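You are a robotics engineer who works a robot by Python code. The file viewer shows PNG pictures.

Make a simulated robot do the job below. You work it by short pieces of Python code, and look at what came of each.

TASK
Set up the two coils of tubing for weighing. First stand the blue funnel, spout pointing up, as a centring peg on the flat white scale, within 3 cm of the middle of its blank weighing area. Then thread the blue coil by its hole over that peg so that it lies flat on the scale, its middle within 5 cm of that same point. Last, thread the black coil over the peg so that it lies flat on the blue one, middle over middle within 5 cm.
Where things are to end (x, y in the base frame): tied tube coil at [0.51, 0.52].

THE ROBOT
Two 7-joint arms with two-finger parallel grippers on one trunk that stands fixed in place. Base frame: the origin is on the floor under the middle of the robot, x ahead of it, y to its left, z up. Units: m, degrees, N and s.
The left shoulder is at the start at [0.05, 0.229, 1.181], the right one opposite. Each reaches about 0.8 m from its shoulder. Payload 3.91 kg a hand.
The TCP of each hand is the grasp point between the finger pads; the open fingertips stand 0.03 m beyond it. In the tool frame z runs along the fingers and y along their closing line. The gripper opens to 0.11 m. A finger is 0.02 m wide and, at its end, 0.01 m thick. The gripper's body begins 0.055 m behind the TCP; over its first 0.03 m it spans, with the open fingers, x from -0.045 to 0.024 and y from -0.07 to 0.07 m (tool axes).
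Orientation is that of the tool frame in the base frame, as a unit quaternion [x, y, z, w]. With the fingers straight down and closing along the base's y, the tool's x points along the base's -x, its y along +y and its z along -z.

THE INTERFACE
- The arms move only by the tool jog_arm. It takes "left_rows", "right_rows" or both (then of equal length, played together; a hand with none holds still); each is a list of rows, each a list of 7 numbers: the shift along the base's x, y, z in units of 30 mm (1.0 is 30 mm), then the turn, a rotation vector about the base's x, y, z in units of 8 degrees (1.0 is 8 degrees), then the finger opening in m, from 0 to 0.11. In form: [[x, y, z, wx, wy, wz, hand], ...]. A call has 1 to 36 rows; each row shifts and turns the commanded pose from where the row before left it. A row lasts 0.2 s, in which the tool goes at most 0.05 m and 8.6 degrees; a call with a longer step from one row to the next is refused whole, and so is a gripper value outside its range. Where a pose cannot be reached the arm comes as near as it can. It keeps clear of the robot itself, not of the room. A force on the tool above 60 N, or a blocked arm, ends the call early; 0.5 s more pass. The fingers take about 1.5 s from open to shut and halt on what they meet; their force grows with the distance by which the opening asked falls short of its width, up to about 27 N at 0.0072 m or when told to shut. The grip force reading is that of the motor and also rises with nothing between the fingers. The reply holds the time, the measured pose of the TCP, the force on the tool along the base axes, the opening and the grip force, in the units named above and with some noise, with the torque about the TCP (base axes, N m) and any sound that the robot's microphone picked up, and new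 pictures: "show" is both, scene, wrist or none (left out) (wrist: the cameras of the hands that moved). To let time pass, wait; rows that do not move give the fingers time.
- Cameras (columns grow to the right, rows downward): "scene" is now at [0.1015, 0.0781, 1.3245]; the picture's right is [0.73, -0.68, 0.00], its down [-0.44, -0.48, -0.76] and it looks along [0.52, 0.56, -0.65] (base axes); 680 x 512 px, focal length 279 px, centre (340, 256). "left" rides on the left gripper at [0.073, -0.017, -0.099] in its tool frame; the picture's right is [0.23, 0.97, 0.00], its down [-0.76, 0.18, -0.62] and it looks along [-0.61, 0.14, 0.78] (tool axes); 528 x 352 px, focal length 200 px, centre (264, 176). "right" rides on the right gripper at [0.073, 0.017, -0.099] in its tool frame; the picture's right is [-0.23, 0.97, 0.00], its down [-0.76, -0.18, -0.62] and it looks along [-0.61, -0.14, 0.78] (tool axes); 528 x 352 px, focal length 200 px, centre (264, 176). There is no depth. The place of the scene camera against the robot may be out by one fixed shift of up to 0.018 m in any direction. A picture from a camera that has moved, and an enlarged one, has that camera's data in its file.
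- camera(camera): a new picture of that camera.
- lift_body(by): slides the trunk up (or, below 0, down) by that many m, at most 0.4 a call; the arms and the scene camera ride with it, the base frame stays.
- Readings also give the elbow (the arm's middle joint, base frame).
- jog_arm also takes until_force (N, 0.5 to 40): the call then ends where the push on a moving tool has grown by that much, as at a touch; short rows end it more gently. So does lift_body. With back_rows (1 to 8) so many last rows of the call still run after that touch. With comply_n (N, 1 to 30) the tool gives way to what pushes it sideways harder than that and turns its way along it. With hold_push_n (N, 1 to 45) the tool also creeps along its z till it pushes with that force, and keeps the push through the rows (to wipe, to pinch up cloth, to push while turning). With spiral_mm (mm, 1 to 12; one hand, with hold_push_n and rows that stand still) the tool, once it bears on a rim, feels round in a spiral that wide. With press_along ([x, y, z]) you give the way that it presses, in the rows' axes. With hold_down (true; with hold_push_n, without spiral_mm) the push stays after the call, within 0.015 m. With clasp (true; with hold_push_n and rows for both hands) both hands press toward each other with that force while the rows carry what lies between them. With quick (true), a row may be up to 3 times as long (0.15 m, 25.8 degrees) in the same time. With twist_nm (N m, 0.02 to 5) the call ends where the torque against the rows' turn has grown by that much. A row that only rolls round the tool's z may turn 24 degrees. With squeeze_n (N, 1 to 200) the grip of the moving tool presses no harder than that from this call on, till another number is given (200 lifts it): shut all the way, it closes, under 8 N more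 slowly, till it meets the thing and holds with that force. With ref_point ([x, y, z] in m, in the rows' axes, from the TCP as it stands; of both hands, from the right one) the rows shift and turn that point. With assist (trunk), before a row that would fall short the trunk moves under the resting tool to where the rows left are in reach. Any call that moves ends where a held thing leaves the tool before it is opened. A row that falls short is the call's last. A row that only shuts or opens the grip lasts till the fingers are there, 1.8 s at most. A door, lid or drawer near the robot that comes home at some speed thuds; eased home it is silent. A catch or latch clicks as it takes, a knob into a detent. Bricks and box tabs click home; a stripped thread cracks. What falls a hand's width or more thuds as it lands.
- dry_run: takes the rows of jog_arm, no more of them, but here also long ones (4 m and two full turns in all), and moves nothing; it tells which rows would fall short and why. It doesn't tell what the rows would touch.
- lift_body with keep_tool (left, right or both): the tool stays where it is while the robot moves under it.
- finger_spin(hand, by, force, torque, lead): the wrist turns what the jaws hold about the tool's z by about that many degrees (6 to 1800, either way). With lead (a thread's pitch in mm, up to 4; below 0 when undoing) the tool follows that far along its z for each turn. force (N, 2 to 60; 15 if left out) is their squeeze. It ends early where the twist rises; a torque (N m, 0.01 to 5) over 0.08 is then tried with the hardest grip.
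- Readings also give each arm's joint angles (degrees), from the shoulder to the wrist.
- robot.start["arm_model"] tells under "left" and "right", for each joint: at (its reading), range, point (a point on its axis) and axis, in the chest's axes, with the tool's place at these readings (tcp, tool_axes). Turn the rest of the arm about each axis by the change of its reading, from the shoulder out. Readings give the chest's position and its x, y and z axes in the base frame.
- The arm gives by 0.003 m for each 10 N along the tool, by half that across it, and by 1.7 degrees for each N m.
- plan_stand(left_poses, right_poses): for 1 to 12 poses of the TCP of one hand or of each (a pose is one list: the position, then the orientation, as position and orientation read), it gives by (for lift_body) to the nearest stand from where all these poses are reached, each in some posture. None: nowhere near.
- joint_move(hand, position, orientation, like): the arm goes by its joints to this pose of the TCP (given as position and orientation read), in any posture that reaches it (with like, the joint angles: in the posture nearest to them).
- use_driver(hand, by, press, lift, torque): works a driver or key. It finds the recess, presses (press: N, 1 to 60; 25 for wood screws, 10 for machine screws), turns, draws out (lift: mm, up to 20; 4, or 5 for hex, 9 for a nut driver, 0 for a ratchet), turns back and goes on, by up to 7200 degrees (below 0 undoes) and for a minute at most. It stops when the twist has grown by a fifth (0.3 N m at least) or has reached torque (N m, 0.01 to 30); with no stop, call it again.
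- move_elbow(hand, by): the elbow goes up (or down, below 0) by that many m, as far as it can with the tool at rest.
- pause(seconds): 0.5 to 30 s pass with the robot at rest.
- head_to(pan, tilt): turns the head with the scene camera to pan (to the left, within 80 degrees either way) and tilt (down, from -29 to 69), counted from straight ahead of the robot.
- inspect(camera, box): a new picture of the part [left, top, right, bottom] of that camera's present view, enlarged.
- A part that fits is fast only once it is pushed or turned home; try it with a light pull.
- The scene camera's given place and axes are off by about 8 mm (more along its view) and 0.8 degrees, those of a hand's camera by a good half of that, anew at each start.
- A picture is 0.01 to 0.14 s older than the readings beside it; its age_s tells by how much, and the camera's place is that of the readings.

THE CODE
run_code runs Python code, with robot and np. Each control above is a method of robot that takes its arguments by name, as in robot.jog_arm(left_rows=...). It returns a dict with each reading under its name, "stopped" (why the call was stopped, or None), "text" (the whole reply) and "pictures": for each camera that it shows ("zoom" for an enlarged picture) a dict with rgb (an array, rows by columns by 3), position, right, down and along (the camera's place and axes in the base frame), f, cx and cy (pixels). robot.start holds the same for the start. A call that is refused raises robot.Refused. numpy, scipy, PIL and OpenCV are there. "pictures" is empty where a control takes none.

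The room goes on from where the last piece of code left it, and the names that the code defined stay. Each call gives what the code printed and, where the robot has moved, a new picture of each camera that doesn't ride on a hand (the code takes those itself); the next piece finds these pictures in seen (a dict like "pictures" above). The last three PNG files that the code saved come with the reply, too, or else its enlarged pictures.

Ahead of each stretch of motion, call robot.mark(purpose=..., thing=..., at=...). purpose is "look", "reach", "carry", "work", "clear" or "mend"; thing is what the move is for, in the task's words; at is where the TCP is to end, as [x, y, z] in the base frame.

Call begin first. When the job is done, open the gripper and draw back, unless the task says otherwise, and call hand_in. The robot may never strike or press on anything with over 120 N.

Request:
begin()

```text
The code runs in /workdir/runs/start0.
time_s: 0.0
left_position: [0.2693, 0.3692, 1.1922]
left_orientation: [0.0, 1.0, 0.0, 0.001]
left_force: [0.4, -0.9, -0.5]
left_ft_torque: [0.01, -0.03, 0.0]
left_finger_gap: 0.11
left_grasp_force: 0.0
left_joint angles: [25.2, 119.3, 1.9, 122.6, 128.5, -98.1, 29.3]
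left_elbow: [0.0028, 0.4981, 1.324]
right_position: [0.3516, 0.0081, 1.19]
right_orientation: [0.001, 1.0, 0.0, 0.0]
right_force: [-0.7, -0.4, -0.1]
right_ft_torque: [0.0, -0.01, -0.01]
right_finger_gap: 0.11
right_grasp_force: 0.0
right_joint angles: [125.6, 14.5, -92.6, 97.5, -55.0, 91.9, -97.2]
right_elbow: [0.2977, -0.2879, 1.3573]
trunk travel left (down, up): [-0.401, 0.102]
chest position: [-0.0002, 0.0002, 1.1801]
chest axes: [[1.0, -0.0002, 0.0], [0.0002, 1.0, 0.0], [0.0, 0.0, 1.0]]
head pan, tilt: [47.3, 40.4]
at 0 s; pictures: scene
```

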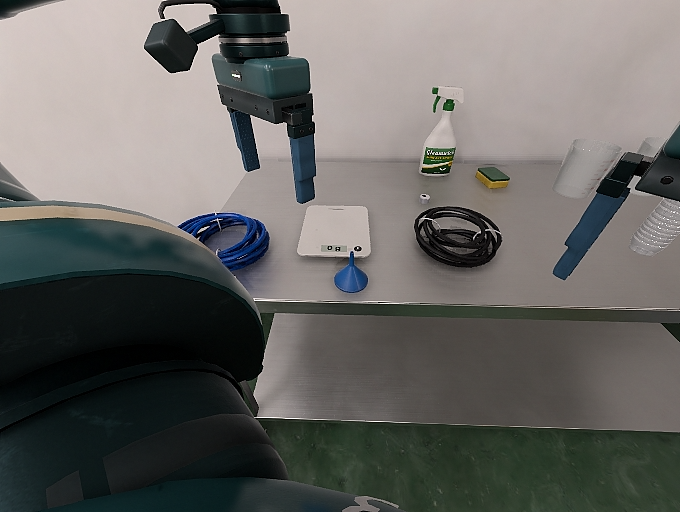

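```python
from PIL import Image
import json
print(robot.start.keys())
print(robot.start['arm_model'])
p=robot.start['pictures']['scene']
print({k:v for k,v in p.items() if k!='rgb'})
z=robot.inspect(camera='scene',box=[270,180,400,305])
print(z['text'])
Image.fromarray(z['pictures']['zoom']['rgb']).save('z1.png')
l=robot.camera(camera='left'); r=robot.camera(camera='right')
Image.fromarray(l['pictures']['left']['rgb']).save('l.png')
Image.fromarray(r['pictures']['right']['rgb']).save('r.png')
print({k:v for k,v in l['pictures']['left'].items() if k!='rgb'})
print({k:v for k,v in r['pictures']['right'].items() if k!='rgb'})
print({k:v for k,v in z['pictures']['zoom'].items() if k!='rgb'})
```

```text
dict_keys(['stopped', 'text', 'time_s', 'left_position', 'left_orientation', 'left_force', 'left_ft_torque', 'left_finger_gap', 'left_grasp_force', 'left_joint angles', 'left_elbow', 'right_position', 'right_orientation', 'right_force', 'right_ft_torque', 'right_finger_gap', 'right_grasp_force', 'right_joint angles', 'right_elbow', 'trunk travel left (down, up)', 'chest position', 'chest axes', 'head pan, tilt', 'pictures', 'arm_model'])
{'left': {'at': [25.16, 119.32, 1.94, 122.61, 128.48, -98.06, 29.33], 'range': [[-66.0, 170.0], [-23.0, 147.0], [-147.0, 147.0], [2.0, 144.0], [-164.0, 164.0], [-115.0, 115.0], [-172.0, 172.0]], 'point': [[0.05, 0.1646, 0.0], [0.05, 0.229, 0.0], [0.0306, 0.3101, 0.0412], [0.0033, 0.499, 0.1464], [0.0923, 0.467, 0.1723], [0.2685, 0.3683, 0.2012], [0.2686, 0.3683, 0.1462]], 'axis': [[0.0, -1.0, 0.0], [0.9051, 0.0, 0.4252], [0.2082, -0.8719, -0.4432], [0.4011, 0.4894, -0.7744], [-0.8636, 0.4838, -0.1416], [-0.4886, -0.8725, -0.0009], [-0.0017, -0.0001, 1.0]], 'slides': [False, False, False, False, False, False, False], 'tcp': [0.2688, 0.3683, 0.0112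], 'tool_axes': [[-1.0, -0.0014, -0.0017], [-0.0014, 1.0, 0.0001], [0.0017, 0.0001, -1.0]]}, 'right': {'at': [125.64, 14.49, -92.64, 97.49, -55.0, 91.89, -97.19], 'range': [[-66.0, 170.0], [-23.0, 147.0], [-147.0, 147.0], [2.0, 144.0], [-164.0, 164.0], [-115.0, 115.0], [-172.0, 172.0]], 'point': [[0.05, -0.1646, 0.0], [0.05, -0.229, 0.0], [0.1232, -0.2523, 0.0525], [0.2985, -0.2872, 0.1771], [0.3268, -0.1945, 0.1918], [0.3523, 0.0078, 0.1986], [0.3524, 0.0079, 0.1436]], 'axis': [[0.0, -1.0, 0.0], [0.5827, 0.0, -0.8127], [0.7868, -0.2501, 0.5642], [-0.5727, 0.0446, 0.8185], [0.1254, 0.9915, 0.0337], [-0.9921, 0.1255, -0.0002], [0.0003, 0.0007, -1.0]], 'slides': [False, False, False, False, False, False, False], 'tcp': [0.3524, 0.0079, 0.0086], 'tool_axes': [[-1.0, 0.0004, -0.0003], [0.0004, 1.0, 0.0007], [0.0003, 0.0007, -1.0]]}}
{'position': array([0.1015, 0.0781, 1.3245]), 'right': array([ 0.7344, -0.6787,  0.    ]), 'down': array([-0.44  , -0.4761, -0.7614]), 'along': array([ 0.5167,  0.5592, -0.6483]), 'f': 279.4, 'cx': 340.0, 'cy': 256.0, 'age_s': 0.113}
4.10 times; it has an f, cx and cy of its own
{'position': array([0.1954, 0.3506, 1.2917]), 'right': array([-0.2292,  0.9734, -0.0013]), 'down': array([0.7601, 0.1798, 0.6245]), 'along': array([ 0.6081,  0.1421, -0.781 ]), 'f': 199.6, 'cx': 264.0, 'cy': 176.0, 'age_s': 0.121}
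{'position': array([0.2784, 0.026 , 1.2884]), 'right': array([ 0.2278,  0.9737, -0.    ]), 'down': array([ 0.7621, -0.1783,  0.6224]), 'along': array([ 0.606 , -0.1418, -0.7827]), 'f': 199.6, 'cx': 264.0, 'cy': 176.0, 'age_s': 0.109}
{'position': array([0.1015, 0.0781, 1.3245]), 'right': array([ 0.7344, -0.6787,  0.    ]), 'down': array([-0.44  , -0.4761, -0.7614]), 'along': array([ 0.5167,  0.5592, -0.6483]), 'f': 1144.4, 'cx': 360.5, 'cy': 311.3, 'age_s': 0.113}
at 0 s; pictures: z1.png, l.png, r.png
```

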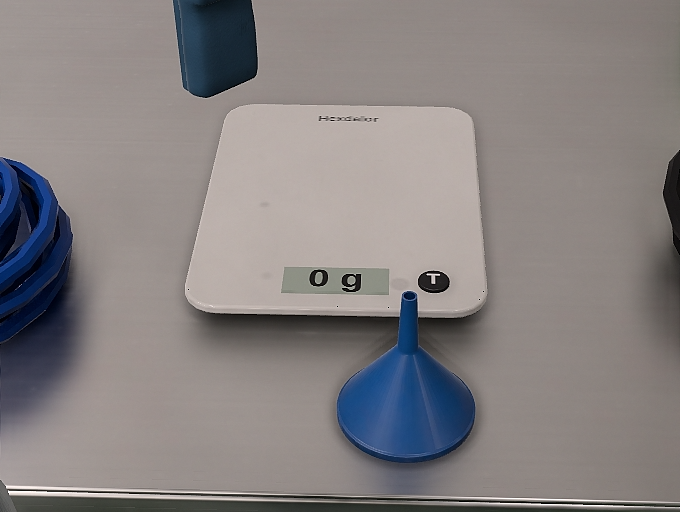

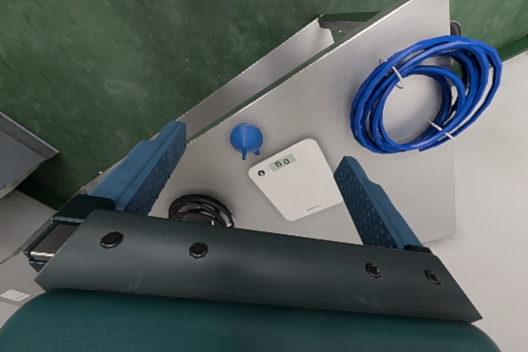

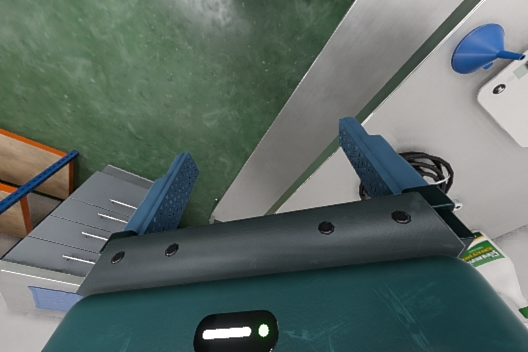

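```python
P={}
def zoom(name,cam,box):
    z=robot.inspect(camera=cam,box=box)
    P[name]=z['pictures']['zoom']
    Image.fromarray(P[name]['rgb']).save(name+'.png')
    print(name,P[name]['rgb'].shape,z['text'])
    return P[name]
P['s1']=z['pictures']['zoom']
def ray(p,u,v):
    d=np.array(p['along'])+np.array(p['right'])*(u-p['cx'])/p['f']+np.array(p['down'])*(v-p['cy'])/p['f']
    return np.array(p['position']),d/np.linalg.norm(d)
def onz(p,u,v,z):
    o,d=ray(p,u,v); return o+d*(z-o[2])/d[2]
def tri(*obs):
    A=np.zeros((3,3));b=np.zeros(3);R=[]
    for p,u,v in obs:
        o,d=ray(p,u,v);M=np.eye(3)-np.outer(d,d);A+=M;b+=M@o;R.append((o,M))
    x=np.linalg.solve(A,b)
    return x,[round(float(np.linalg.norm(M@(x-o))),4) for o,M in R]
def proj(p,X):
    d=np.array(X)-p['position'];zz=d@p['along']
    return np.stack([p['cx']+p['f']*(d@p['right'])/zz,p['cy']+p['f']*(d@p['down'])/zz],-1)
np.set_printoptions(precision=4,suppress=True)
zoom('l1','left',[210,115,370,225])
zoom('r1','right',[408,10,528,130])
zoom('l2','left',[335,25,515,165])
```

```text
l1 (352, 528, 3) 3.20 times; it has an f, cx and cy of its own
r1 (352, 528, 3) 2.93 times; it has an f, cx and cy of its own
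l2 (352, 528, 3) 2.51 times; it has an f, cx and cy of its own
at 0 s; pictures: l1.png, r1.png, l2.png
```

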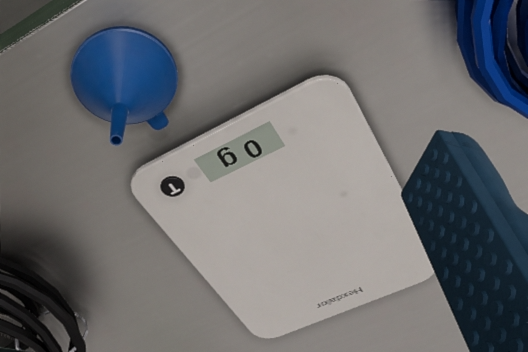

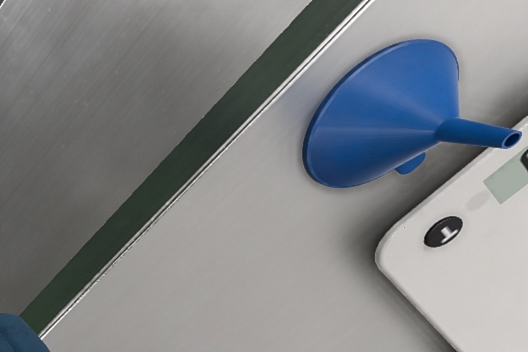

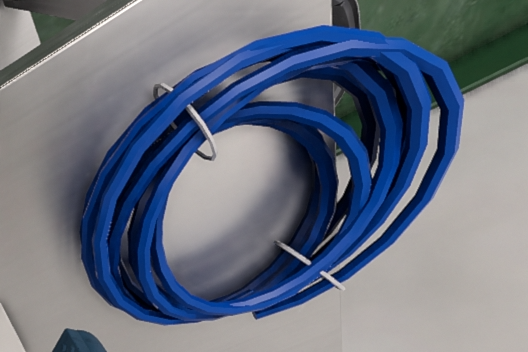

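```python
zoom('s2','scene',[165,195,285,285])
zoom('s3','scene',[400,185,520,280])
zoom('l3','left',[150,175,250,245])
```

```text
s2 (512, 680, 3) 5.67 times; it has an f, cx and cy of its own
s3 (512, 680, 3) 5.39 times; it has an f, cx and cy of its own
l3 (352, 528, 3) 5.03 times; it has an f, cx and cy of its own
at 0 s; pictures: s2.png, s3.png, l3.png
```

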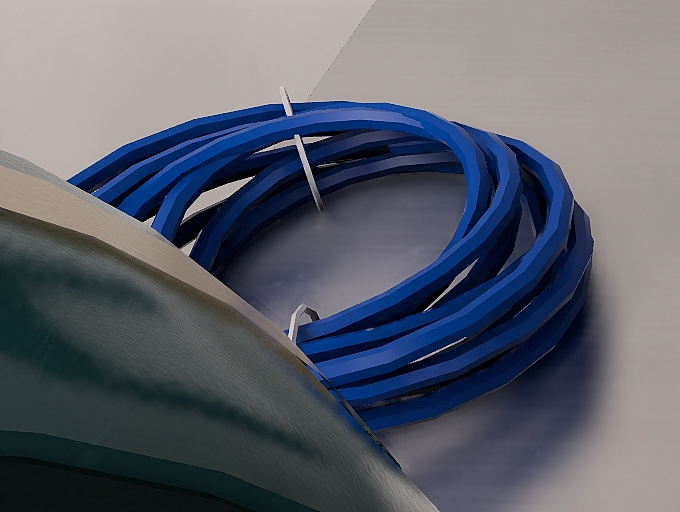

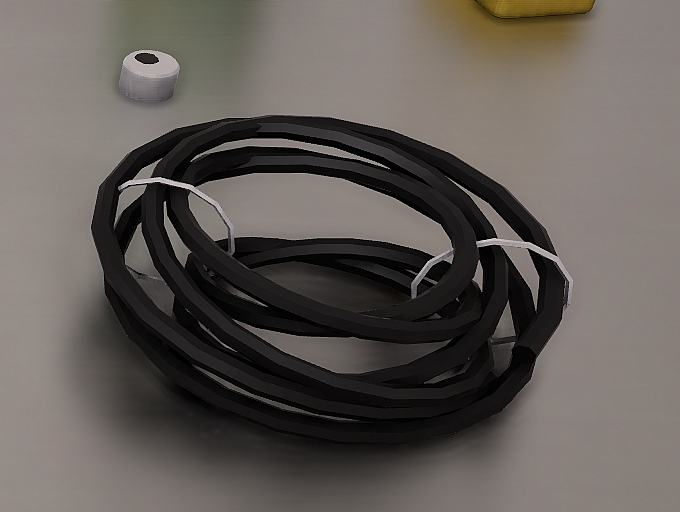

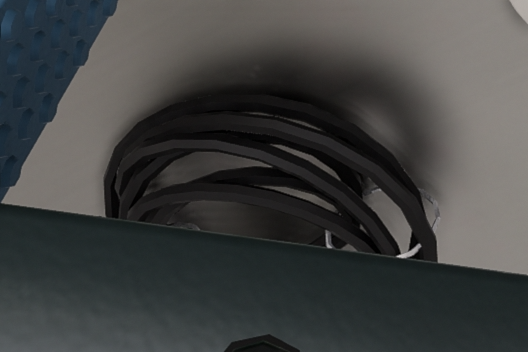

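```python
s1,l1,r1=P['s1'],P['l1'],P['r1']
for n,obs in dict(tip=[(s1,409.5,296),(l1,116.5,140.5),(r1,512,140)],T=[(s1,433.5,281),(l1,173,186.5),(r1,443,232)],
   BR=[(s1,389,294.5),(l1,194,158),(r1,483,181)],TR=[(s1,389,268),(l1,210,182),(r1,501,205)],BL=[(s1,281,293),(l1,269,121)],TL=[(s1,284,267),(l1,285,146)],
   spot=[(s1,264,204.5),(l1,343.5,194)],logo=[(s1,348,119),(l1,340,298)],neck=[(s1,408,350),(l1,119,108),(r1,445,131)]).items():
    print(n,tri(*obs))
    if len(obs)==3:
        print('   ',tri(obs[0],obs[1]),tri(obs[0],obs[2]),tri(obs[1],obs[2]))
```

```text
tip (array([0.4019, 0.3623, 0.9796]), [0.0053, 0.0045, 0.0055])
    (array([0.3975, 0.3616, 0.9883]), [0.0032, 0.0032]) (array([0.4052, 0.3707, 0.9701]), [0.0043, 0.0043]) (array([0.404 , 0.3604, 0.9772]), [0.0041, 0.0041])
T (array([0.4711, 0.411 , 0.9216]), [0.0054, 0.0048, 0.006])
    (array([0.4648, 0.409 , 0.9323]), [0.0032, 0.0032]) (array([0.4761, 0.4207, 0.9104]), [0.0047, 0.0047]) (array([0.4736, 0.4095, 0.9187]), [0.0045, 0.0045])
BR (array([0.4446, 0.42  , 0.9208]), [0.0051, 0.0038, 0.0055])
    (array([0.4389, 0.4178, 0.9312]), [0.0025, 0.0025]) (array([0.4486, 0.4288, 0.9112]), [0.0046, 0.0046]) (array([0.4469, 0.4188, 0.9176]), [0.0038, 0.0038])
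TR (array([0.4613, 0.4365, 0.9215]), [0.0055, 0.0046, 0.0056])
    (array([0.4546, 0.4335, 0.9327]), [0.0032, 0.0032]) (array([0.4668, 0.4478, 0.9095]), [0.0044, 0.0044]) (array([0.4638, 0.435 , 0.9187]), [0.0041, 0.0041])
BL (array([0.3983, 0.4591, 0.9304]), [0.0033, 0.0033])
TL (array([0.4146, 0.4759, 0.9302]), [0.0035, 0.0035])
spot (array([0.4443, 0.5303, 0.9306]), [0.0035, 0.0035])
logo (array([0.5465, 0.5685, 0.9317]), [0.0035, 0.0035])
neck (array([0.4013, 0.3612, 0.9465]), [0.0054, 0.0036, 0.0046])
    (array([0.3962, 0.3602, 0.9559]), [0.0029, 0.0029]) (array([0.4059, 0.3712, 0.9348]), [0.0039, 0.0039]) (array([0.4035, 0.3593, 0.9439]), [0.0029, 0.0029])
at 0 s; pictures: none, as the robot has not moved
```

```python
zoom('sf1','scene',[220,110,340,210])
zoom('sf2','scene',[540,200,640,290])
zoom('s4','scene',[230,140,530,330])
from scipy.spatial.transform import Rotation as Rot
st=robot.start
for h,n in (('left','sf1'),('right','sf2')):
    R=Rot.from_quat(st[h+'_orientation']).as_matrix();t=np.array(st[h+'_position'])
    for sy in(-1,1):
        for x in(-.01,.01):
            for y in (0.055,0.065):
                print(h,x,sy*y,proj(P[n],t+R@np.array([x,sy*y,0.03])))
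```

```text
sf1 (512, 680, 3) 5.12 times; it has an f, cx and cy of its own
sf2 (512, 680, 3) 5.69 times; it has an f, cx and cy of its own
s4 (512, 680, 3) 2.27 times; it has an f, cx and cy of its own
left -0.01 -0.055 [518.4607 455.8413]
left -0.01 -0.065 [546.2435 471.8505]
left 0.01 -0.055 [448.3967 486.0318]
left 0.01 -0.065 [475.843  503.1069]
left -0.01 0.055 [265.3467 309.9898]
left -0.01 0.065 [246.2332 298.9761]
left 0.01 0.055 [199.7542 331.3447]
left 0.01 0.065 [181.0806 319.7274]
right -0.01 -0.055 [1480.2701  972.5022]
right -0.01 -0.065 [1632.0834 1040.4603]
right 0.01 -0.055 [1499.14   1101.2665]
right 0.01 -0.065 [1661.724  1178.3905]
right -0.01 0.055 [292.7844 440.9324]
right -0.01 0.065 [215.2865 406.241 ]
right 0.01 0.055 [251.3636 509.3666]
right 0.01 0.065 [171.3783 471.4245]
at 0 s; pictures: sf1.png, sf2.png, s4.png
```

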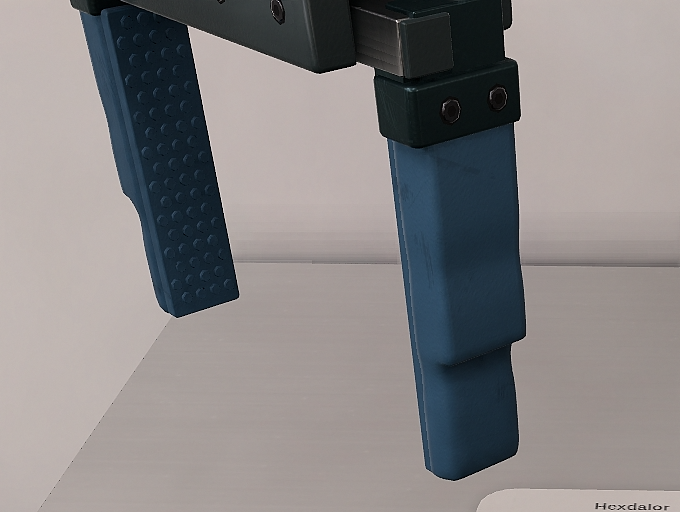

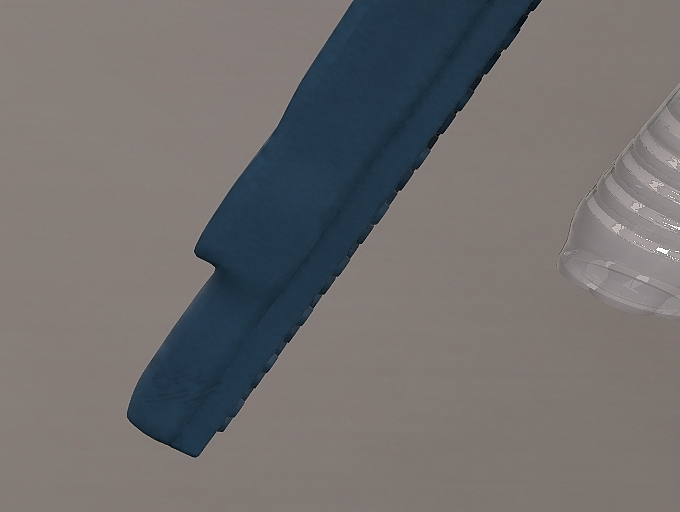

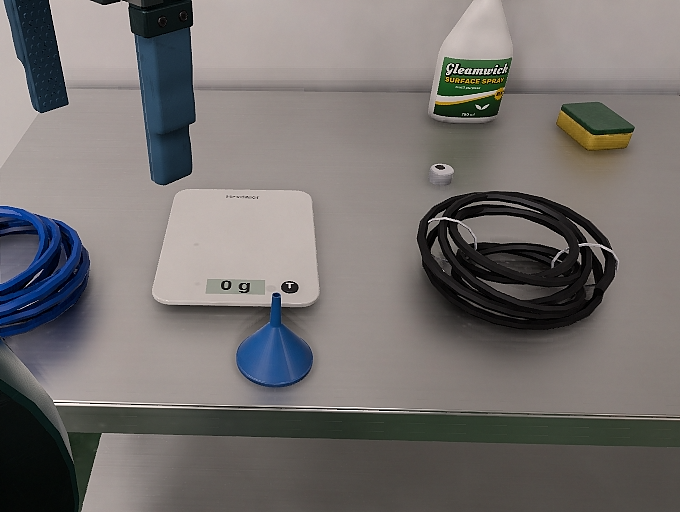

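```python
zoom('lf1','left',[135,100,225,160])
zoom('lf2','left',[310,140,400,200])
zoom('rf1','right',[140,135,230,195])
zoom('rf2','right',[310,100,400,160])
im=np.vstack([np.hstack([P['lf1']['rgb'],P['lf2']['rgb']]),np.hstack([P['rf1']['rgb'],P['rf2']['rgb']])])
Image.fromarray((255*(im/255.)**0.7).astype('uint8')).save('ff.png')
import os
for n in('lf1','lf2','rf1','rf2'): os.remove(n+'.png')
for h,n,sy in (('left','lf1',-1),('left','lf2',1),('right','rf1',-1),('right','rf2',1)):
    R=Rot.from_quat(st[h+'_orientation']).as_matrix();t=np.array(st[h+'_position'])
    for x in(-.01,.01):
        for y in (0.055,0.065):
            print(h,x,sy*y,proj(P[n],t+R@np.array([x,sy*y,0.03])))
zoom('r2','right',[350,130,500,230]);
```

```text
lf1 (352, 528, 3) 5.87 times; it has an f, cx and cy of its own
lf2 (352, 528, 3) 5.87 times; it has an f, cx and cy of its own
rf1 (352, 528, 3) 5.87 times; it has an f, cx and cy of its own
rf2 (352, 528, 3) 5.87 times; it has an f, cx and cy of its own
left -0.01 -0.055 [322.6566 258.0322]
left -0.01 -0.065 [240.132  241.7378]
left 0.01 -0.055 [323.4052 108.9463]
left 0.01 -0.065 [233.3874  89.5834]
left -0.01 0.055 [108.5506 183.7777]
left -0.01 0.065 [174.7447 196.8477]
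left 0.01 0.055 [174.7156  63.1069]
left 0.01 0.065 [245.5761  78.3491]
right -0.01 -0.055 [349.2308 214.41  ]
right -0.01 -0.065 [282.3504 227.3656]
right 0.01 -0.055 [282.9797  92.507 ]
right 0.01 -0.065 [211.3288 107.6456]
right -0.01 0.055 [172.6845 260.8   ]
right -0.01 0.065 [256.0307 244.6548]
right 0.01 0.055 [173.2655 110.3548]
right 0.01 0.065 [264.2628  91.1287]
r2 (352, 528, 3) 3.52 times; it has an f, cx and cy of its own
at 0 s; pictures: ff.png, r2.png
```

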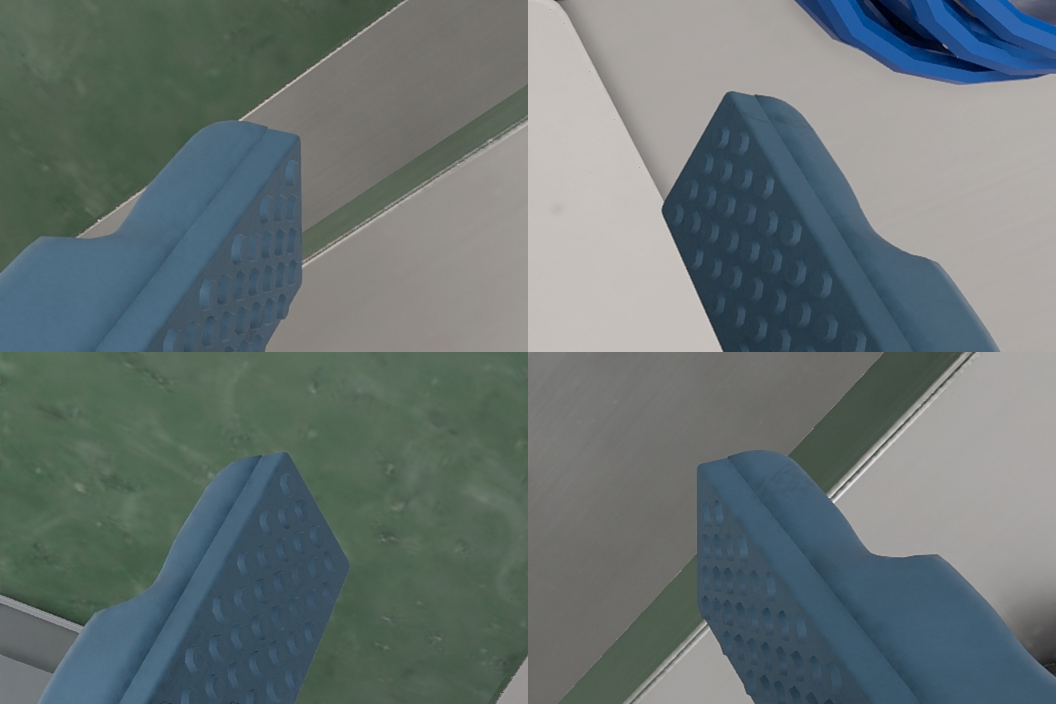

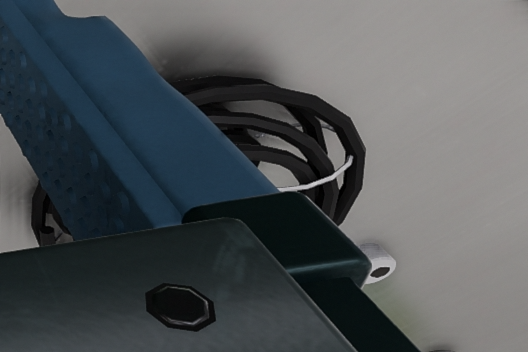

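```python
from scipy.optimize import least_squares
CAM={}
for n in P: CAM[n]={'s':0,'l':1,'r':2}[n[0]]
def corr(p,c):
    Rm=np.stack([p['right'],p['down'],p['along']],1)
    R2=Rm@Rot.from_rotvec(c[3:]).as_matrix()
    q=dict(p);q['position']=np.array(p['position'])+Rm@c[:3];q['right'],q['down'],q['along']=R2.T
    return q
def tp(rd,h,v): return np.array(rd[h+'_position'])+Rot.from_quat(rd[h+'_orientation']).apply(v)
known=[('sf1',tp(st,'left',[-.01,.055,.03]),239,298),('sf1',tp(st,'left',[.01,.055,.03]),177,318),('sf1',tp(st,'left',[.01,-.055,.03]),425,468),('sf1',tp(st,'left',[.01,-.065,.03]),449,484),('sf1',tp(st,'left',[-.01,-.065,.03]),520,453),
('sf2',tp(st,'right',[.01,.055,.03]),197,460),('sf2',tp(st,'right',[.01,.065,.03]),122,421),
('lf1',tp(st,'left',[.01,-.055,.03]),301,134),('lf1',tp(st,'left',[-.01,-.055,.03]),302,284),('lf2',tp(st,'left',[.01,.055,.03]),201,89),('lf2',tp(st,'left',[-.01,.055,.03]),133,210),
('rf1',tp(st,'right',[.01,-.055,.03]),287,99),('rf1',tp(st,'right',[-.01,-.055,.03]),350,214),('rf2',tp(st,'right',[.01,.055,.03]),169,112),('rf2',tp(st,'right',[-.01,.055,.03]),169,257)]
feat=dict(tip=[('s1',409.5,296),('l1',116.5,140.5),('r1',512,140)],T=[('s1',433.5,281),('l1',173,186.5),('r1',443,232)],
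   BR=[('s1',389,294.5),('l1',194,158),('r1',483,181)],TR=[('s1',389,268),('l1',210,182),('r1',501,205)],BL=[('s1',281,293),('l1',269,121)],TL=[('s1',284,267),('l1',285,146)],
   spot=[('s1',264,204.5),('l1',343.5,194)],logo=[('s1',348,119),('l1',340,298)],cap=[('s3',146,58),('r2',380,272)])
flat=['T','BR','TR','BL','TL','spot','logo']
def BA():
    names=list(feat)
    X0=np.array([tri(*[(P[n],u,v) for n,u,v in feat[k]])[0] for k in names])
    def res(x):
        C=x[:18].reshape(3,6);X=x[18:].reshape(-1,3);r=[]
        r+=list(C[0,:3]/0.01)+list(C[0,3:]/np.radians(.6))
        for i in(1,2): r+=list(C[i,:3]/0.004)+list(C[i,3:]/np.radians(.4))
        for n,Xk,u,v in known:
            q=corr(P[n],C[CAM[n]]);dep=(Xk-q['position'])@q['along']
            r+=list((proj(q,Xk)-[u,v])/(q['f']*(0.0008 if CAM[n]==0 else 0.0005)/dep))
        for k,Xk in zip(names,X):
            for n,u,v in feat[k]: r+=list((proj(corr(P[n],C[CAM[n]]),Xk)-[u,v])/1.2)
        zz=np.array([X[names.index(k),2] for k in flat]);r+=list((zz-zz.mean())/0.0005)
        return np.array(r)
    s=least_squares(res,np.r_[np.zeros(18),X0.ravel()])
    C=s.x[:18].reshape(3,6);X=dict(zip(names,s.x[18:].reshape(-1,3)))
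    sd=np.sqrt(np.diag(np.linalg.inv(s.jac.T@s.jac)))[18:].reshape(-1,3)
    print('cost',s.cost,len(s.fun),'max',abs(s.fun).max());print(C[:,:3],np.degrees(C[:,3:]))
    for k,e in zip(names,sd): print(k,X[k],e)
    return C,X
C,X=BA()
def Q(n): return corr(P[n],C[CAM[n]])
```

```text
cost 8.68150086668458 99 max 1.8203411670648069
[[ 0.0034  0.0052 -0.0022]
 [-0.0002 -0.0038  0.0073]
 [ 0.0001 -0.0003 -0.001 ]] [[ 0.0461  0.3622  0.5161]
 [ 0.1789 -0.1167  0.312 ]
 [-0.1511 -0.0552  0.3944]]
tip [0.4033 0.3604 0.9766] [0.0016 0.0014 0.0019]
T [0.4728 0.4084 0.9189] [0.0024 0.0021 0.0028]
BR [0.4461 0.4171 0.9189] [0.0022 0.0021 0.0028]
TR [0.4631 0.4338 0.919 ] [0.0023 0.0023 0.0028]
BL [0.4042 0.4592 0.9189] [0.002  0.0024 0.0028]
TL [0.4208 0.476  0.9189] [0.0022 0.0025 0.0028]
spot [0.4517 0.5312 0.919 ] [0.0025 0.0031 0.0029]
logo [0.5571 0.5699 0.9189] [0.0034 0.0037 0.0029]
cap [0.7956 0.446  0.9197] [0.009  0.0061 0.0061]
at 0 s; pictures: none, as the robot has not moved
```

```python
q=Q('s1');zs=0.919
e={k:onz(q,*uv,zs) for k,uv in dict(far1=(260,104),far2=(440,107),l1=(220,130),l2=(188,280),r1=(475,130),r2=(486,285),n1=(220,308),n2=(450,312)).items()}
ax=(X['TL']-X['BL']+X['TR']-X['BR'])[:2]; 
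b=(e['far2']-e['far1'])[:2];b/=np.linalg.norm(b);a=np.array([-b[1],b[0]]);print('a',a,np.degrees(np.arctan2(a[1],a[0])))
for k,v in {**e,**X}.items(): print(k,v,round(v[:2]@a,4),round(v[:2]@b,4))
print('goal',np.array([.51,.52])@a,np.array([.51,.52])@b)
# funnel rim
rim={'s1':[(337,410),(345,436),(372,457),(405,463),(440,457),(466,438),(476,410)],'l1':[(71,75),(80,47),(100,31),(125,27),(150,34),(170,52),(178,78),(170,103),(85,108)],'r1':[(303,155),(315,115),(350,72),(390,46),(420,39),(450,47),(312,178),(340,188)]}
def f(x):
    return [np.linalg.norm(onz(Q(n),u,v,x[2])[:2]-x[:2])-x[3] for n in rim for u,v in rim[n]]
s=least_squares(f,[.4,.36,.9,.035]);print('rim',s.x,np.abs(s.fun).max())
for uv in[(0,490),(680,503)]: t=onz(q,*uv,.9);print('edge',t,t[:2]@a)
for uv in[(373,0),(310,95)]: t=onz(Q('s2'),*uv,.9);print('ledge',t,t[:2]@b)
for uv in[(331,5),(342,340)]: t=onz(Q('l2'),*uv,.9);print('ledge',t,t[:2]@b)
for uv in[(0,88),(140,2)]: t=onz(Q('l2'),*uv,.9);print('edge',t,t[:2]@a)
for uv in[(100,90),(650,96)]: t=onz(Q('s4'),*uv,.9);print('back',t,t[:2]@a)
def big(n,k=2,g=0.7):
    im=P[n]['rgb'];im=(255*(im/255.)**g).astype('uint8')
    I=Image.fromarray(im).resize((im.shape[1]*k,im.shape[0]*k),Image.BICUBIC);return I
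big('l2').save('a.png');big('s2').save('b.png');big('s3',2,.55).save('c.png')
```

```text
a [0.7132 0.701 ] 44.50613688216657
far1 [0.5266 0.6262 0.919 ] 0.8145 -0.0774
far2 [0.6137 0.5376 0.919 ] 0.8145 0.0468
l1 [0.4855 0.6183 0.919 ] 0.7796 -0.1006
l2 [0.3735 0.504  0.919 ] 0.6197 -0.0976
r1 [0.6089 0.5007 0.919 ] 0.7852 0.0697
r2 [0.4915 0.3857 0.919 ] 0.6209 0.0695
n1 [0.3714 0.4723 0.919 ] 0.596 -0.0765
n2 [0.4599 0.3836 0.919 ] 0.5969 0.0489
tip [0.4033 0.3604 0.9766] 0.5402 0.0257
T [0.4728 0.4084 0.9189] 0.6234 0.0402
BR [0.4461 0.4171 0.9189] 0.6105 0.0152
TR [0.4631 0.4338 0.919 ] 0.6343 0.0152
BL [0.4042 0.4592 0.9189] 0.6101 -0.0441
TL [0.4208 0.476  0.9189] 0.6337 -0.0445
spot [0.4517 0.5312 0.919 ] 0.6945 -0.0622
logo [0.5571 0.5699 0.9189] 0.7968 -0.016
cap [0.7956 0.446  0.9197] 0.8801 0.2396
goal 0.7282319804245516 -0.013348508790705113
rim [0.4031 0.3599 0.9012 0.0359] 0.0017207129336686278
edge [0.2234 0.4567 0.9   ] 0.4794868700725031
edge [0.4539 0.2269 0.9   ] 0.48281602336532
ledge [0.3954 0.8867 0.9   ] -0.3551994681692038
ledge [0.3251 0.8153 0.9   ] -0.35357555452685624
ledge [0.1441 0.6325 0.9   ] -0.35003573792808407
ledge [0.3505 0.8369 0.9   ] -0.35114520929720633
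edge [0.2312 0.4519 0.9   ] 0.4816315571618332
edge [0.169  0.5175 0.9   ] 0.483270396099063
back [0.6422 1.019  0.9   ] 1.172345266700065
back [1.2914 0.3621 0.9   ] 1.174845732973458
at 0 s; pictures: a.png, b.png, c.png
```

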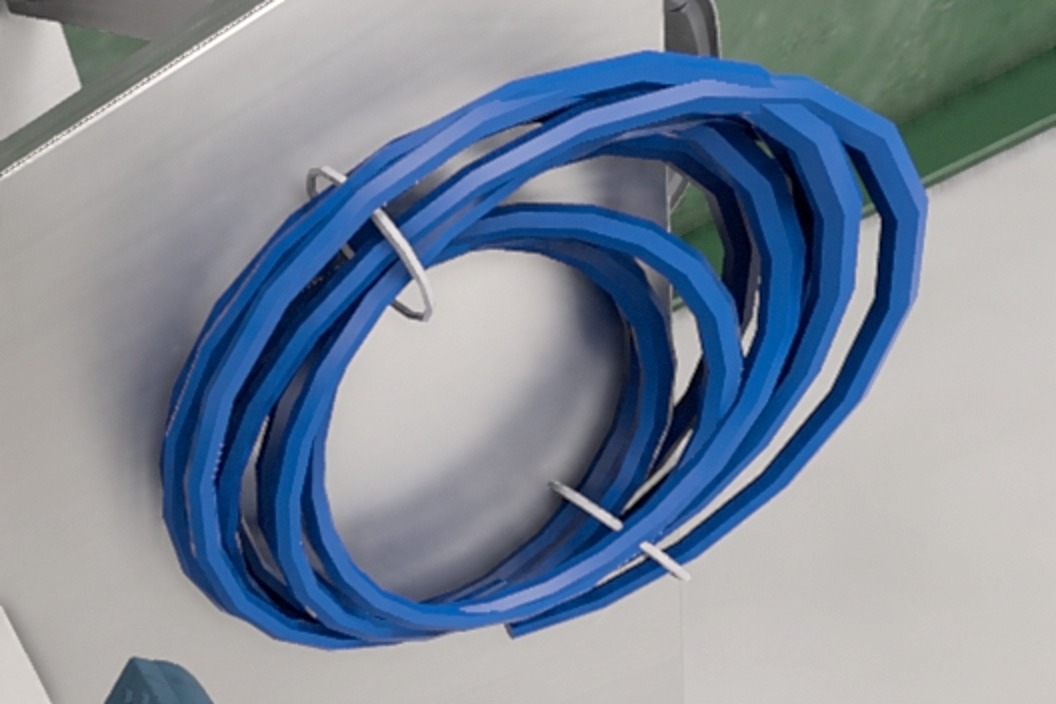

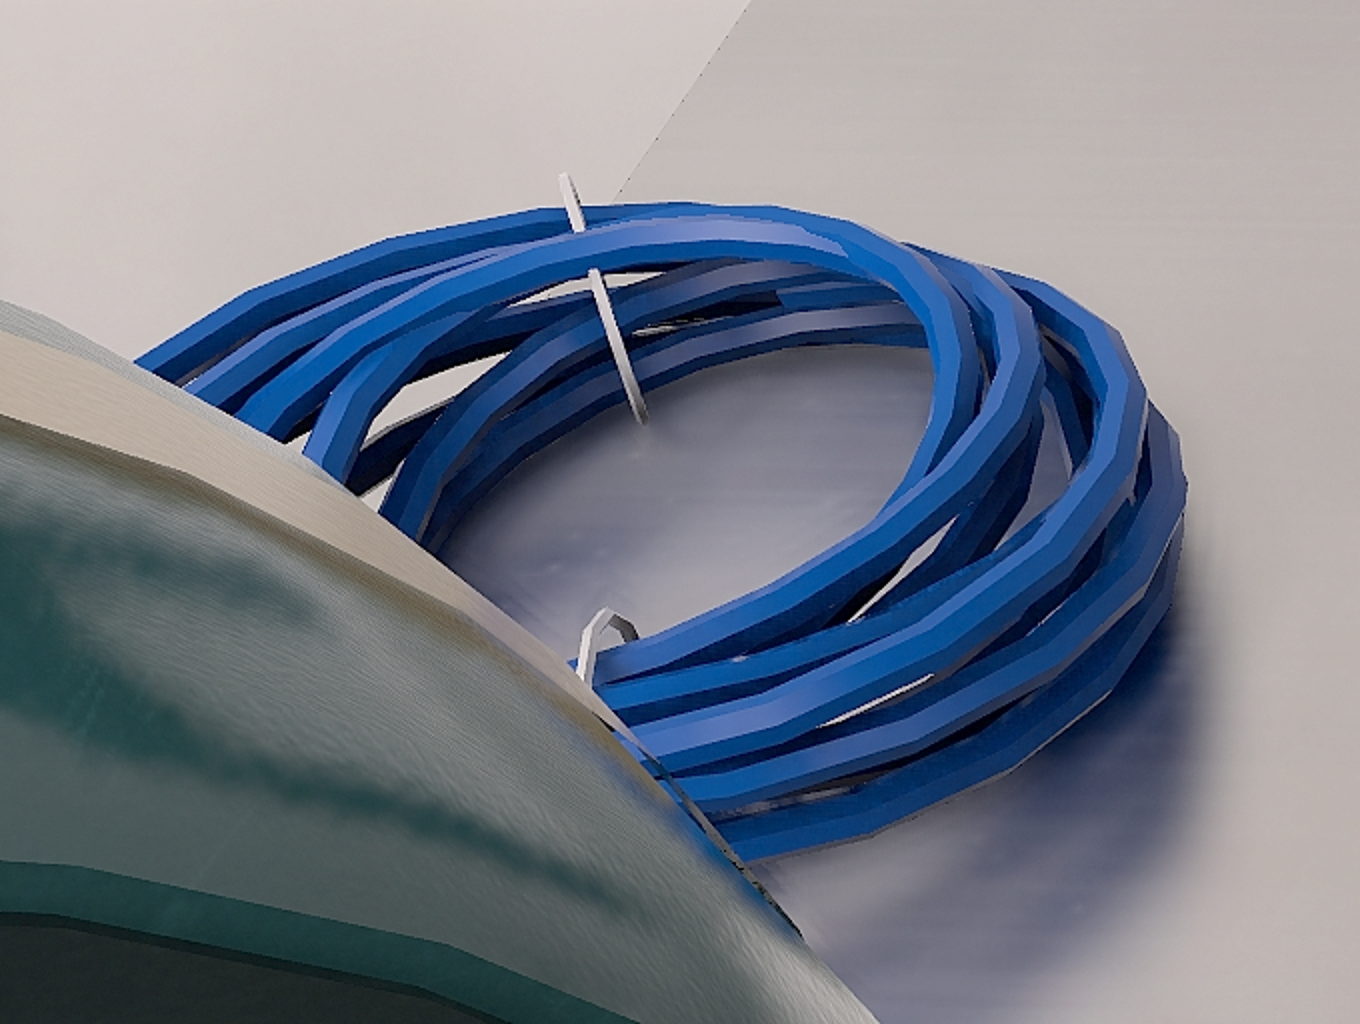

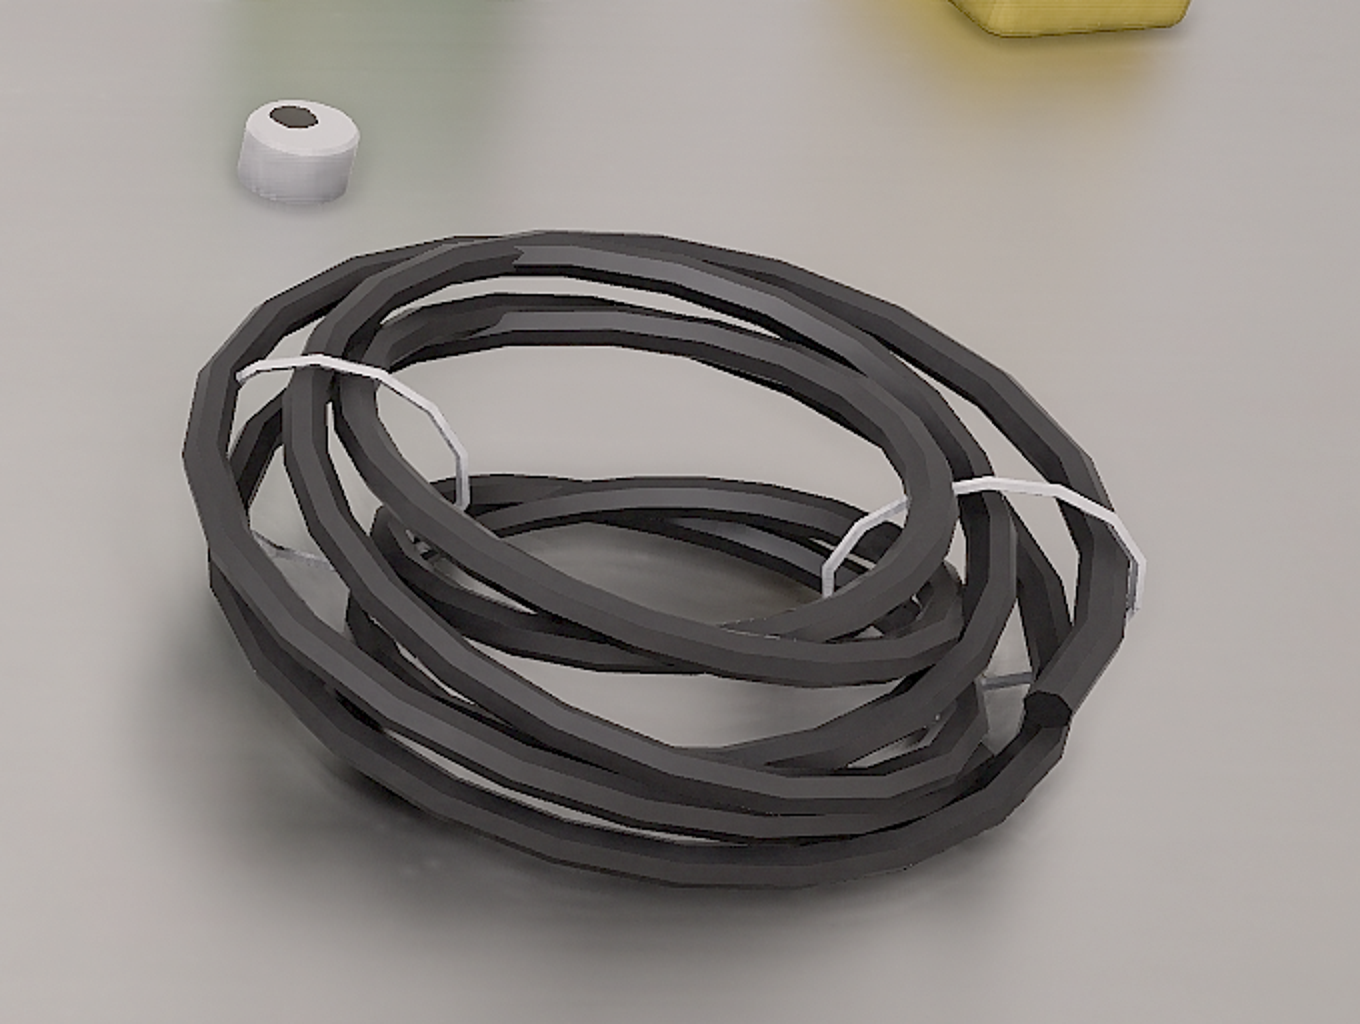

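```python
from PIL import ImageDraw
ph=np.linspace(0,2*np.pi,721)
def ring(x,k):
    cx,cy,zc,th,R,ra,rb,dth=x
    t=th+k*(np.pi+dth)
    u=np.array([np.cos(t),np.sin(t),0])
    return np.array([cx,cy,zc])+np.outer(R+ra*np.cos(ph),u)+np.outer(rb*np.sin(ph),[0,0,1])
def pd(pl,pt):
    A=pl[:-1];B=pl[1:]-A;t=np.clip(((pt-A)*B).sum(1)/(B*B).sum(1),0,1)
    return np.linalg.norm(A+B*t[:,None]-pt,axis=1).min()
def fitt(obs,x0):
    def f(x):
        r=[x[7]/0.02]
        for n,k,sc,pts in obs:
            pl=proj(Q(n),ring(x,k))
            r+=[pd(pl,np.array(p)/sc) for p in pts]
        return r
    s=least_squares(f,x0,x_scale=[.01,.01,.01,.1,.01,.01,.01,.1]);print(s.x,np.degrees(s.x[[3,7]]),np.abs(s.fun).max());return s.x
ob_k=[('s3',0,2,[(240,378),(268,365),(325,360),(385,374),(430,410),(460,458),(462,505),(260,542),(290,556),(325,560)]),
('s3',1,2,[(828,592),(830,560),(862,520),(905,502),(955,488),(990,482),(1055,490),(1110,524),(1140,565),(1135,608),(985,684),(1028,680)]),
('r2',0,1,[(279,190),(300,188),(325,180),(345,168),(352,157),(322,126),(333,130)]),
('l3',0,1,[(327,232),(329,247),(397,256),(412,253),(420,245),(438,218),(432,200),(420,190),(370,190)])]
xk=fitt(ob_k,[.64,.28,.93,np.radians(120),.065,.028,.025,0])
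ob_b=[('s2',0,2,[(563,176),(580,228),(593,272),(620,360),(643,418)]),('s2',1,2,[(583,680),(590,635),(607,612),(632,632)]),
('l2',1,2,[(310,190),(318,172),(343,178),(378,213),(410,255),(430,305),(422,317),(395,305),(348,250)]),('l2',0,2,[(552,487),(618,526),(645,547),(688,577)])]
xb=fitt(ob_b,[.25,.66,.925,np.radians(80),.08,.028,.025,0])
def overlay(n,x,k=1,zs_=None):
    I=big(n,k,.6);d=ImageDraw.Draw(I);cx,cy,zc,th,R,ra,rb,_=x
    for rr,zz,col in((R+ra,zc,'red'),(R-ra,zc,'yellow'),(R,zc+rb,'lime'),(R,zc-rb,'cyan')):
        pts=np.stack([cx+rr*np.cos(ph),cy+rr*np.sin(ph),zz+0*ph],1);d.line([tuple(p) for p in proj(Q(n),pts)*k],fill=col)
    for j in(0,1): d.line([tuple(p) for p in proj(Q(n),ring(x,j))*k],fill='magenta')
    return I
overlay('s3',xk).save('a.png');overlay('s2',xb).save('b.png');overlay('l2',xb,2).save('c.png')
```

```text
[0.6751 0.2761 0.9279 1.9898 0.0698 0.0307 0.0266 0.0936] [114.0067   5.3643] 4.681267835441692
[ 0.2585  0.6396  0.9291  1.2556  0.083   0.032   0.0291 -0.173 ] [71.9396 -9.9115] 8.649437343266248
at 0 s; pictures: a.png, b.png, c.png
```

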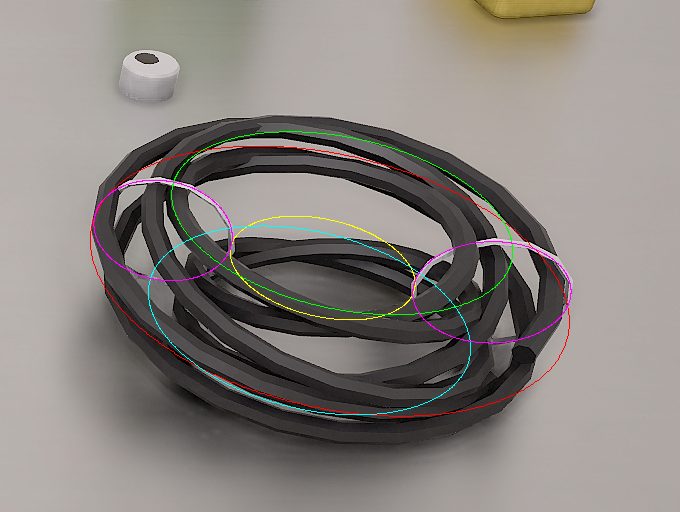

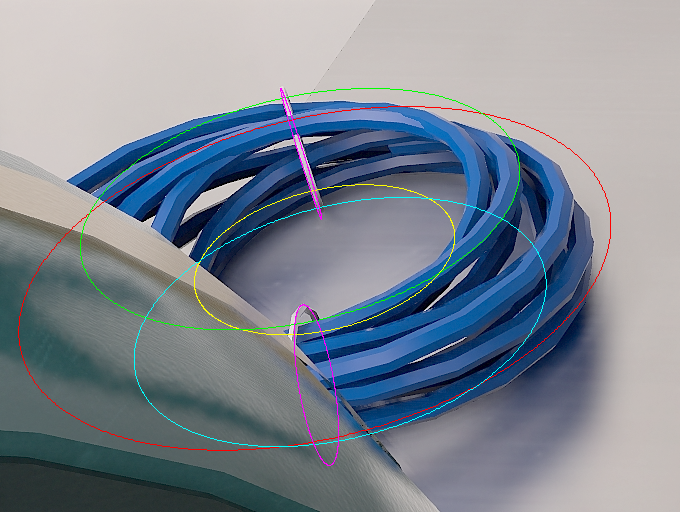

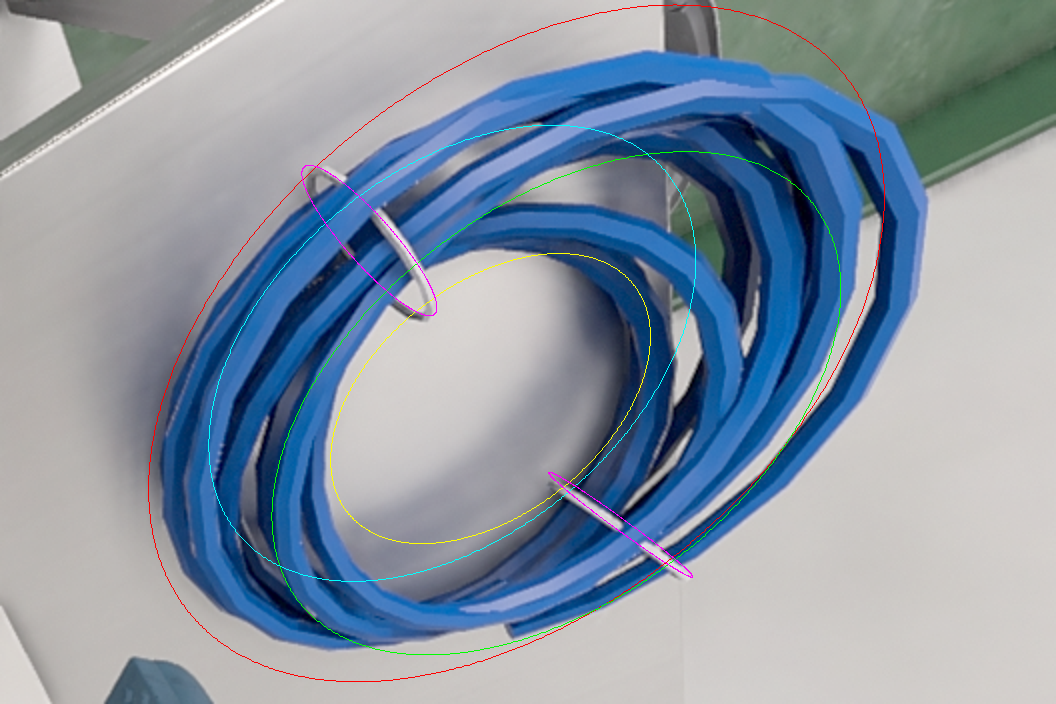

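```python
from scipy.interpolate import CubicSpline
R0=Rot.from_quat([0,1,0,0])
def ori(yaw): return Rot.from_euler('z',yaw,degrees=True)*R0
cmd=dict(p=np.array(st['left_position']),R=Rot.from_quat(st['left_orientation']),g=0.11)
def bez(pts,n=400):
    pts=np.array(pts,float);t=np.linspace(0,1,n)[:,None,None];c=np.repeat(pts[None],n,0)
    while c.shape[1]>1: c=c[:,:-1]*(1-t)+c[:,1:]*t
    return c[:,0]
def plan(ctrl,R=None,g=None,v=0.032,nmin=3,gspan=(0,1),rspan=(0,1)):
    c=bez([cmd['p']]+list(ctrl));s=np.r_[0,np.cumsum(np.linalg.norm(np.diff(c,axis=0),axis=1))]
    R=cmd['R'] if R is None else R;g=cmd['g'] if g is None else g
    w=(R*cmd['R'].inv()).as_rotvec(degrees=True)
    n=int(max(nmin,np.ceil(s[-1]*1.5/ (v*1.4)),np.ceil(np.linalg.norm(w)*1.5/8.2/(rspan[1]-rspan[0]))))
    t=np.linspace(0,1,n+1);u=3*t**2-2*t**3
    pp=np.stack([np.interp(u*s[-1],s,c[:,i]) for i in range(3)],1)
    ur=np.clip((u-rspan[0])/(rspan[1]-rspan[0]),0,1);ug=np.clip((t-gspan[0])/(gspan[1]-gspan[0]),0,1)
    rows=[[*map(float,(pp[i+1]-pp[i])/0.03),*map(float,w*(ur[i+1]-ur[i])/8),float(cmd['g']+(g-cmd['g'])*ug[i+1])] for i in range(n)]
    return rows,dict(p=pp[-1],R=R,g=g),pp
def brief(r):
    print('stopped',r['stopped'],'t',r['time_s'])
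    for k in('position','orientation','force','ft_torque','finger_gap','grasp_force','joint angles','elbow'): print(' ',k,r['left_'+k])
    print('  chest',r.get('chest position'))
def run(pl,**kw):
    global last
    last=robot.jog_arm(left_rows=pl[0],**kw);cmd.update(pl[1])
    if last['stopped']: cmd['p']=np.array(last['left_position']);print(last['text'])
    else: brief(last)
    if 'sound' in last['text'] or 'heard' in last['text']: print(last['text'])
    return last
def u2(deg): return np.array([np.cos(np.radians(deg)),np.sin(np.radians(deg)),0])
G=np.array([.509,.520,0]);B=np.array([.256,.645,0]);K=np.array([.673,.274,0]);Z=np.array([0,0,1.])
for yaw in (50,68):
    seq=[(np.array([.403,.36,1.04]),yaw),(np.array([.403,.36,.979]),yaw),(G+Z*1.04,yaw),(G+Z*.998,yaw),(G+Z*1.06,yaw),(B+.083*u2(yaw-90)+Z*1.03,yaw),(B+.083*u2(yaw-90)+Z*.938,yaw),(B+.083*u2(yaw-90)+Z*1.07,yaw),(G+.083*u2(yaw-90)+Z*1.07,yaw),(G+.083*u2(yaw-90)+Z*.957,yaw),(G+.083*u2(yaw-90)+Z*1.05,yaw),(K+.07*u2(yaw+90)+Z*1.03,yaw),(K+.07*u2(yaw+90)+Z*.938,yaw),(K+.07*u2(yaw+90)+Z*1.07,yaw),(G+.07*u2(yaw+90)+Z*1.07,yaw),(G+.07*u2(yaw+90)+Z*1.01,yaw)]
    p=cmd['p'];y0=0;rows=[]
    for q_,y in seq: rows.append([*map(float,(q_-p)/.03),0,0,(y-y0)/8,.06]);p=q_;y0=y
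    print(yaw,robot.dry_run(left_rows=rows)['text'])
```

```text
50 left hand would fall short: row 10, 12, 13, 14 (row 10: joint 1, 2 at its end (1 is at the shoulder); short by 0.01 m and 0.0 degrees; another posture of the arm reaches the last pose; with assist the robot looks for a place from which the rows are in reach)
68 left hand would fall short: row 10, 11, 12, 13, 14 (row 10: joint 1, 2 at its end (1 is at the shoulder); short by 0.085 m and 0.0 degrees; another posture of the arm reaches the last pose; with assist the robot looks for a place from which the rows are in reach)
at 0 s; pictures: scene
```

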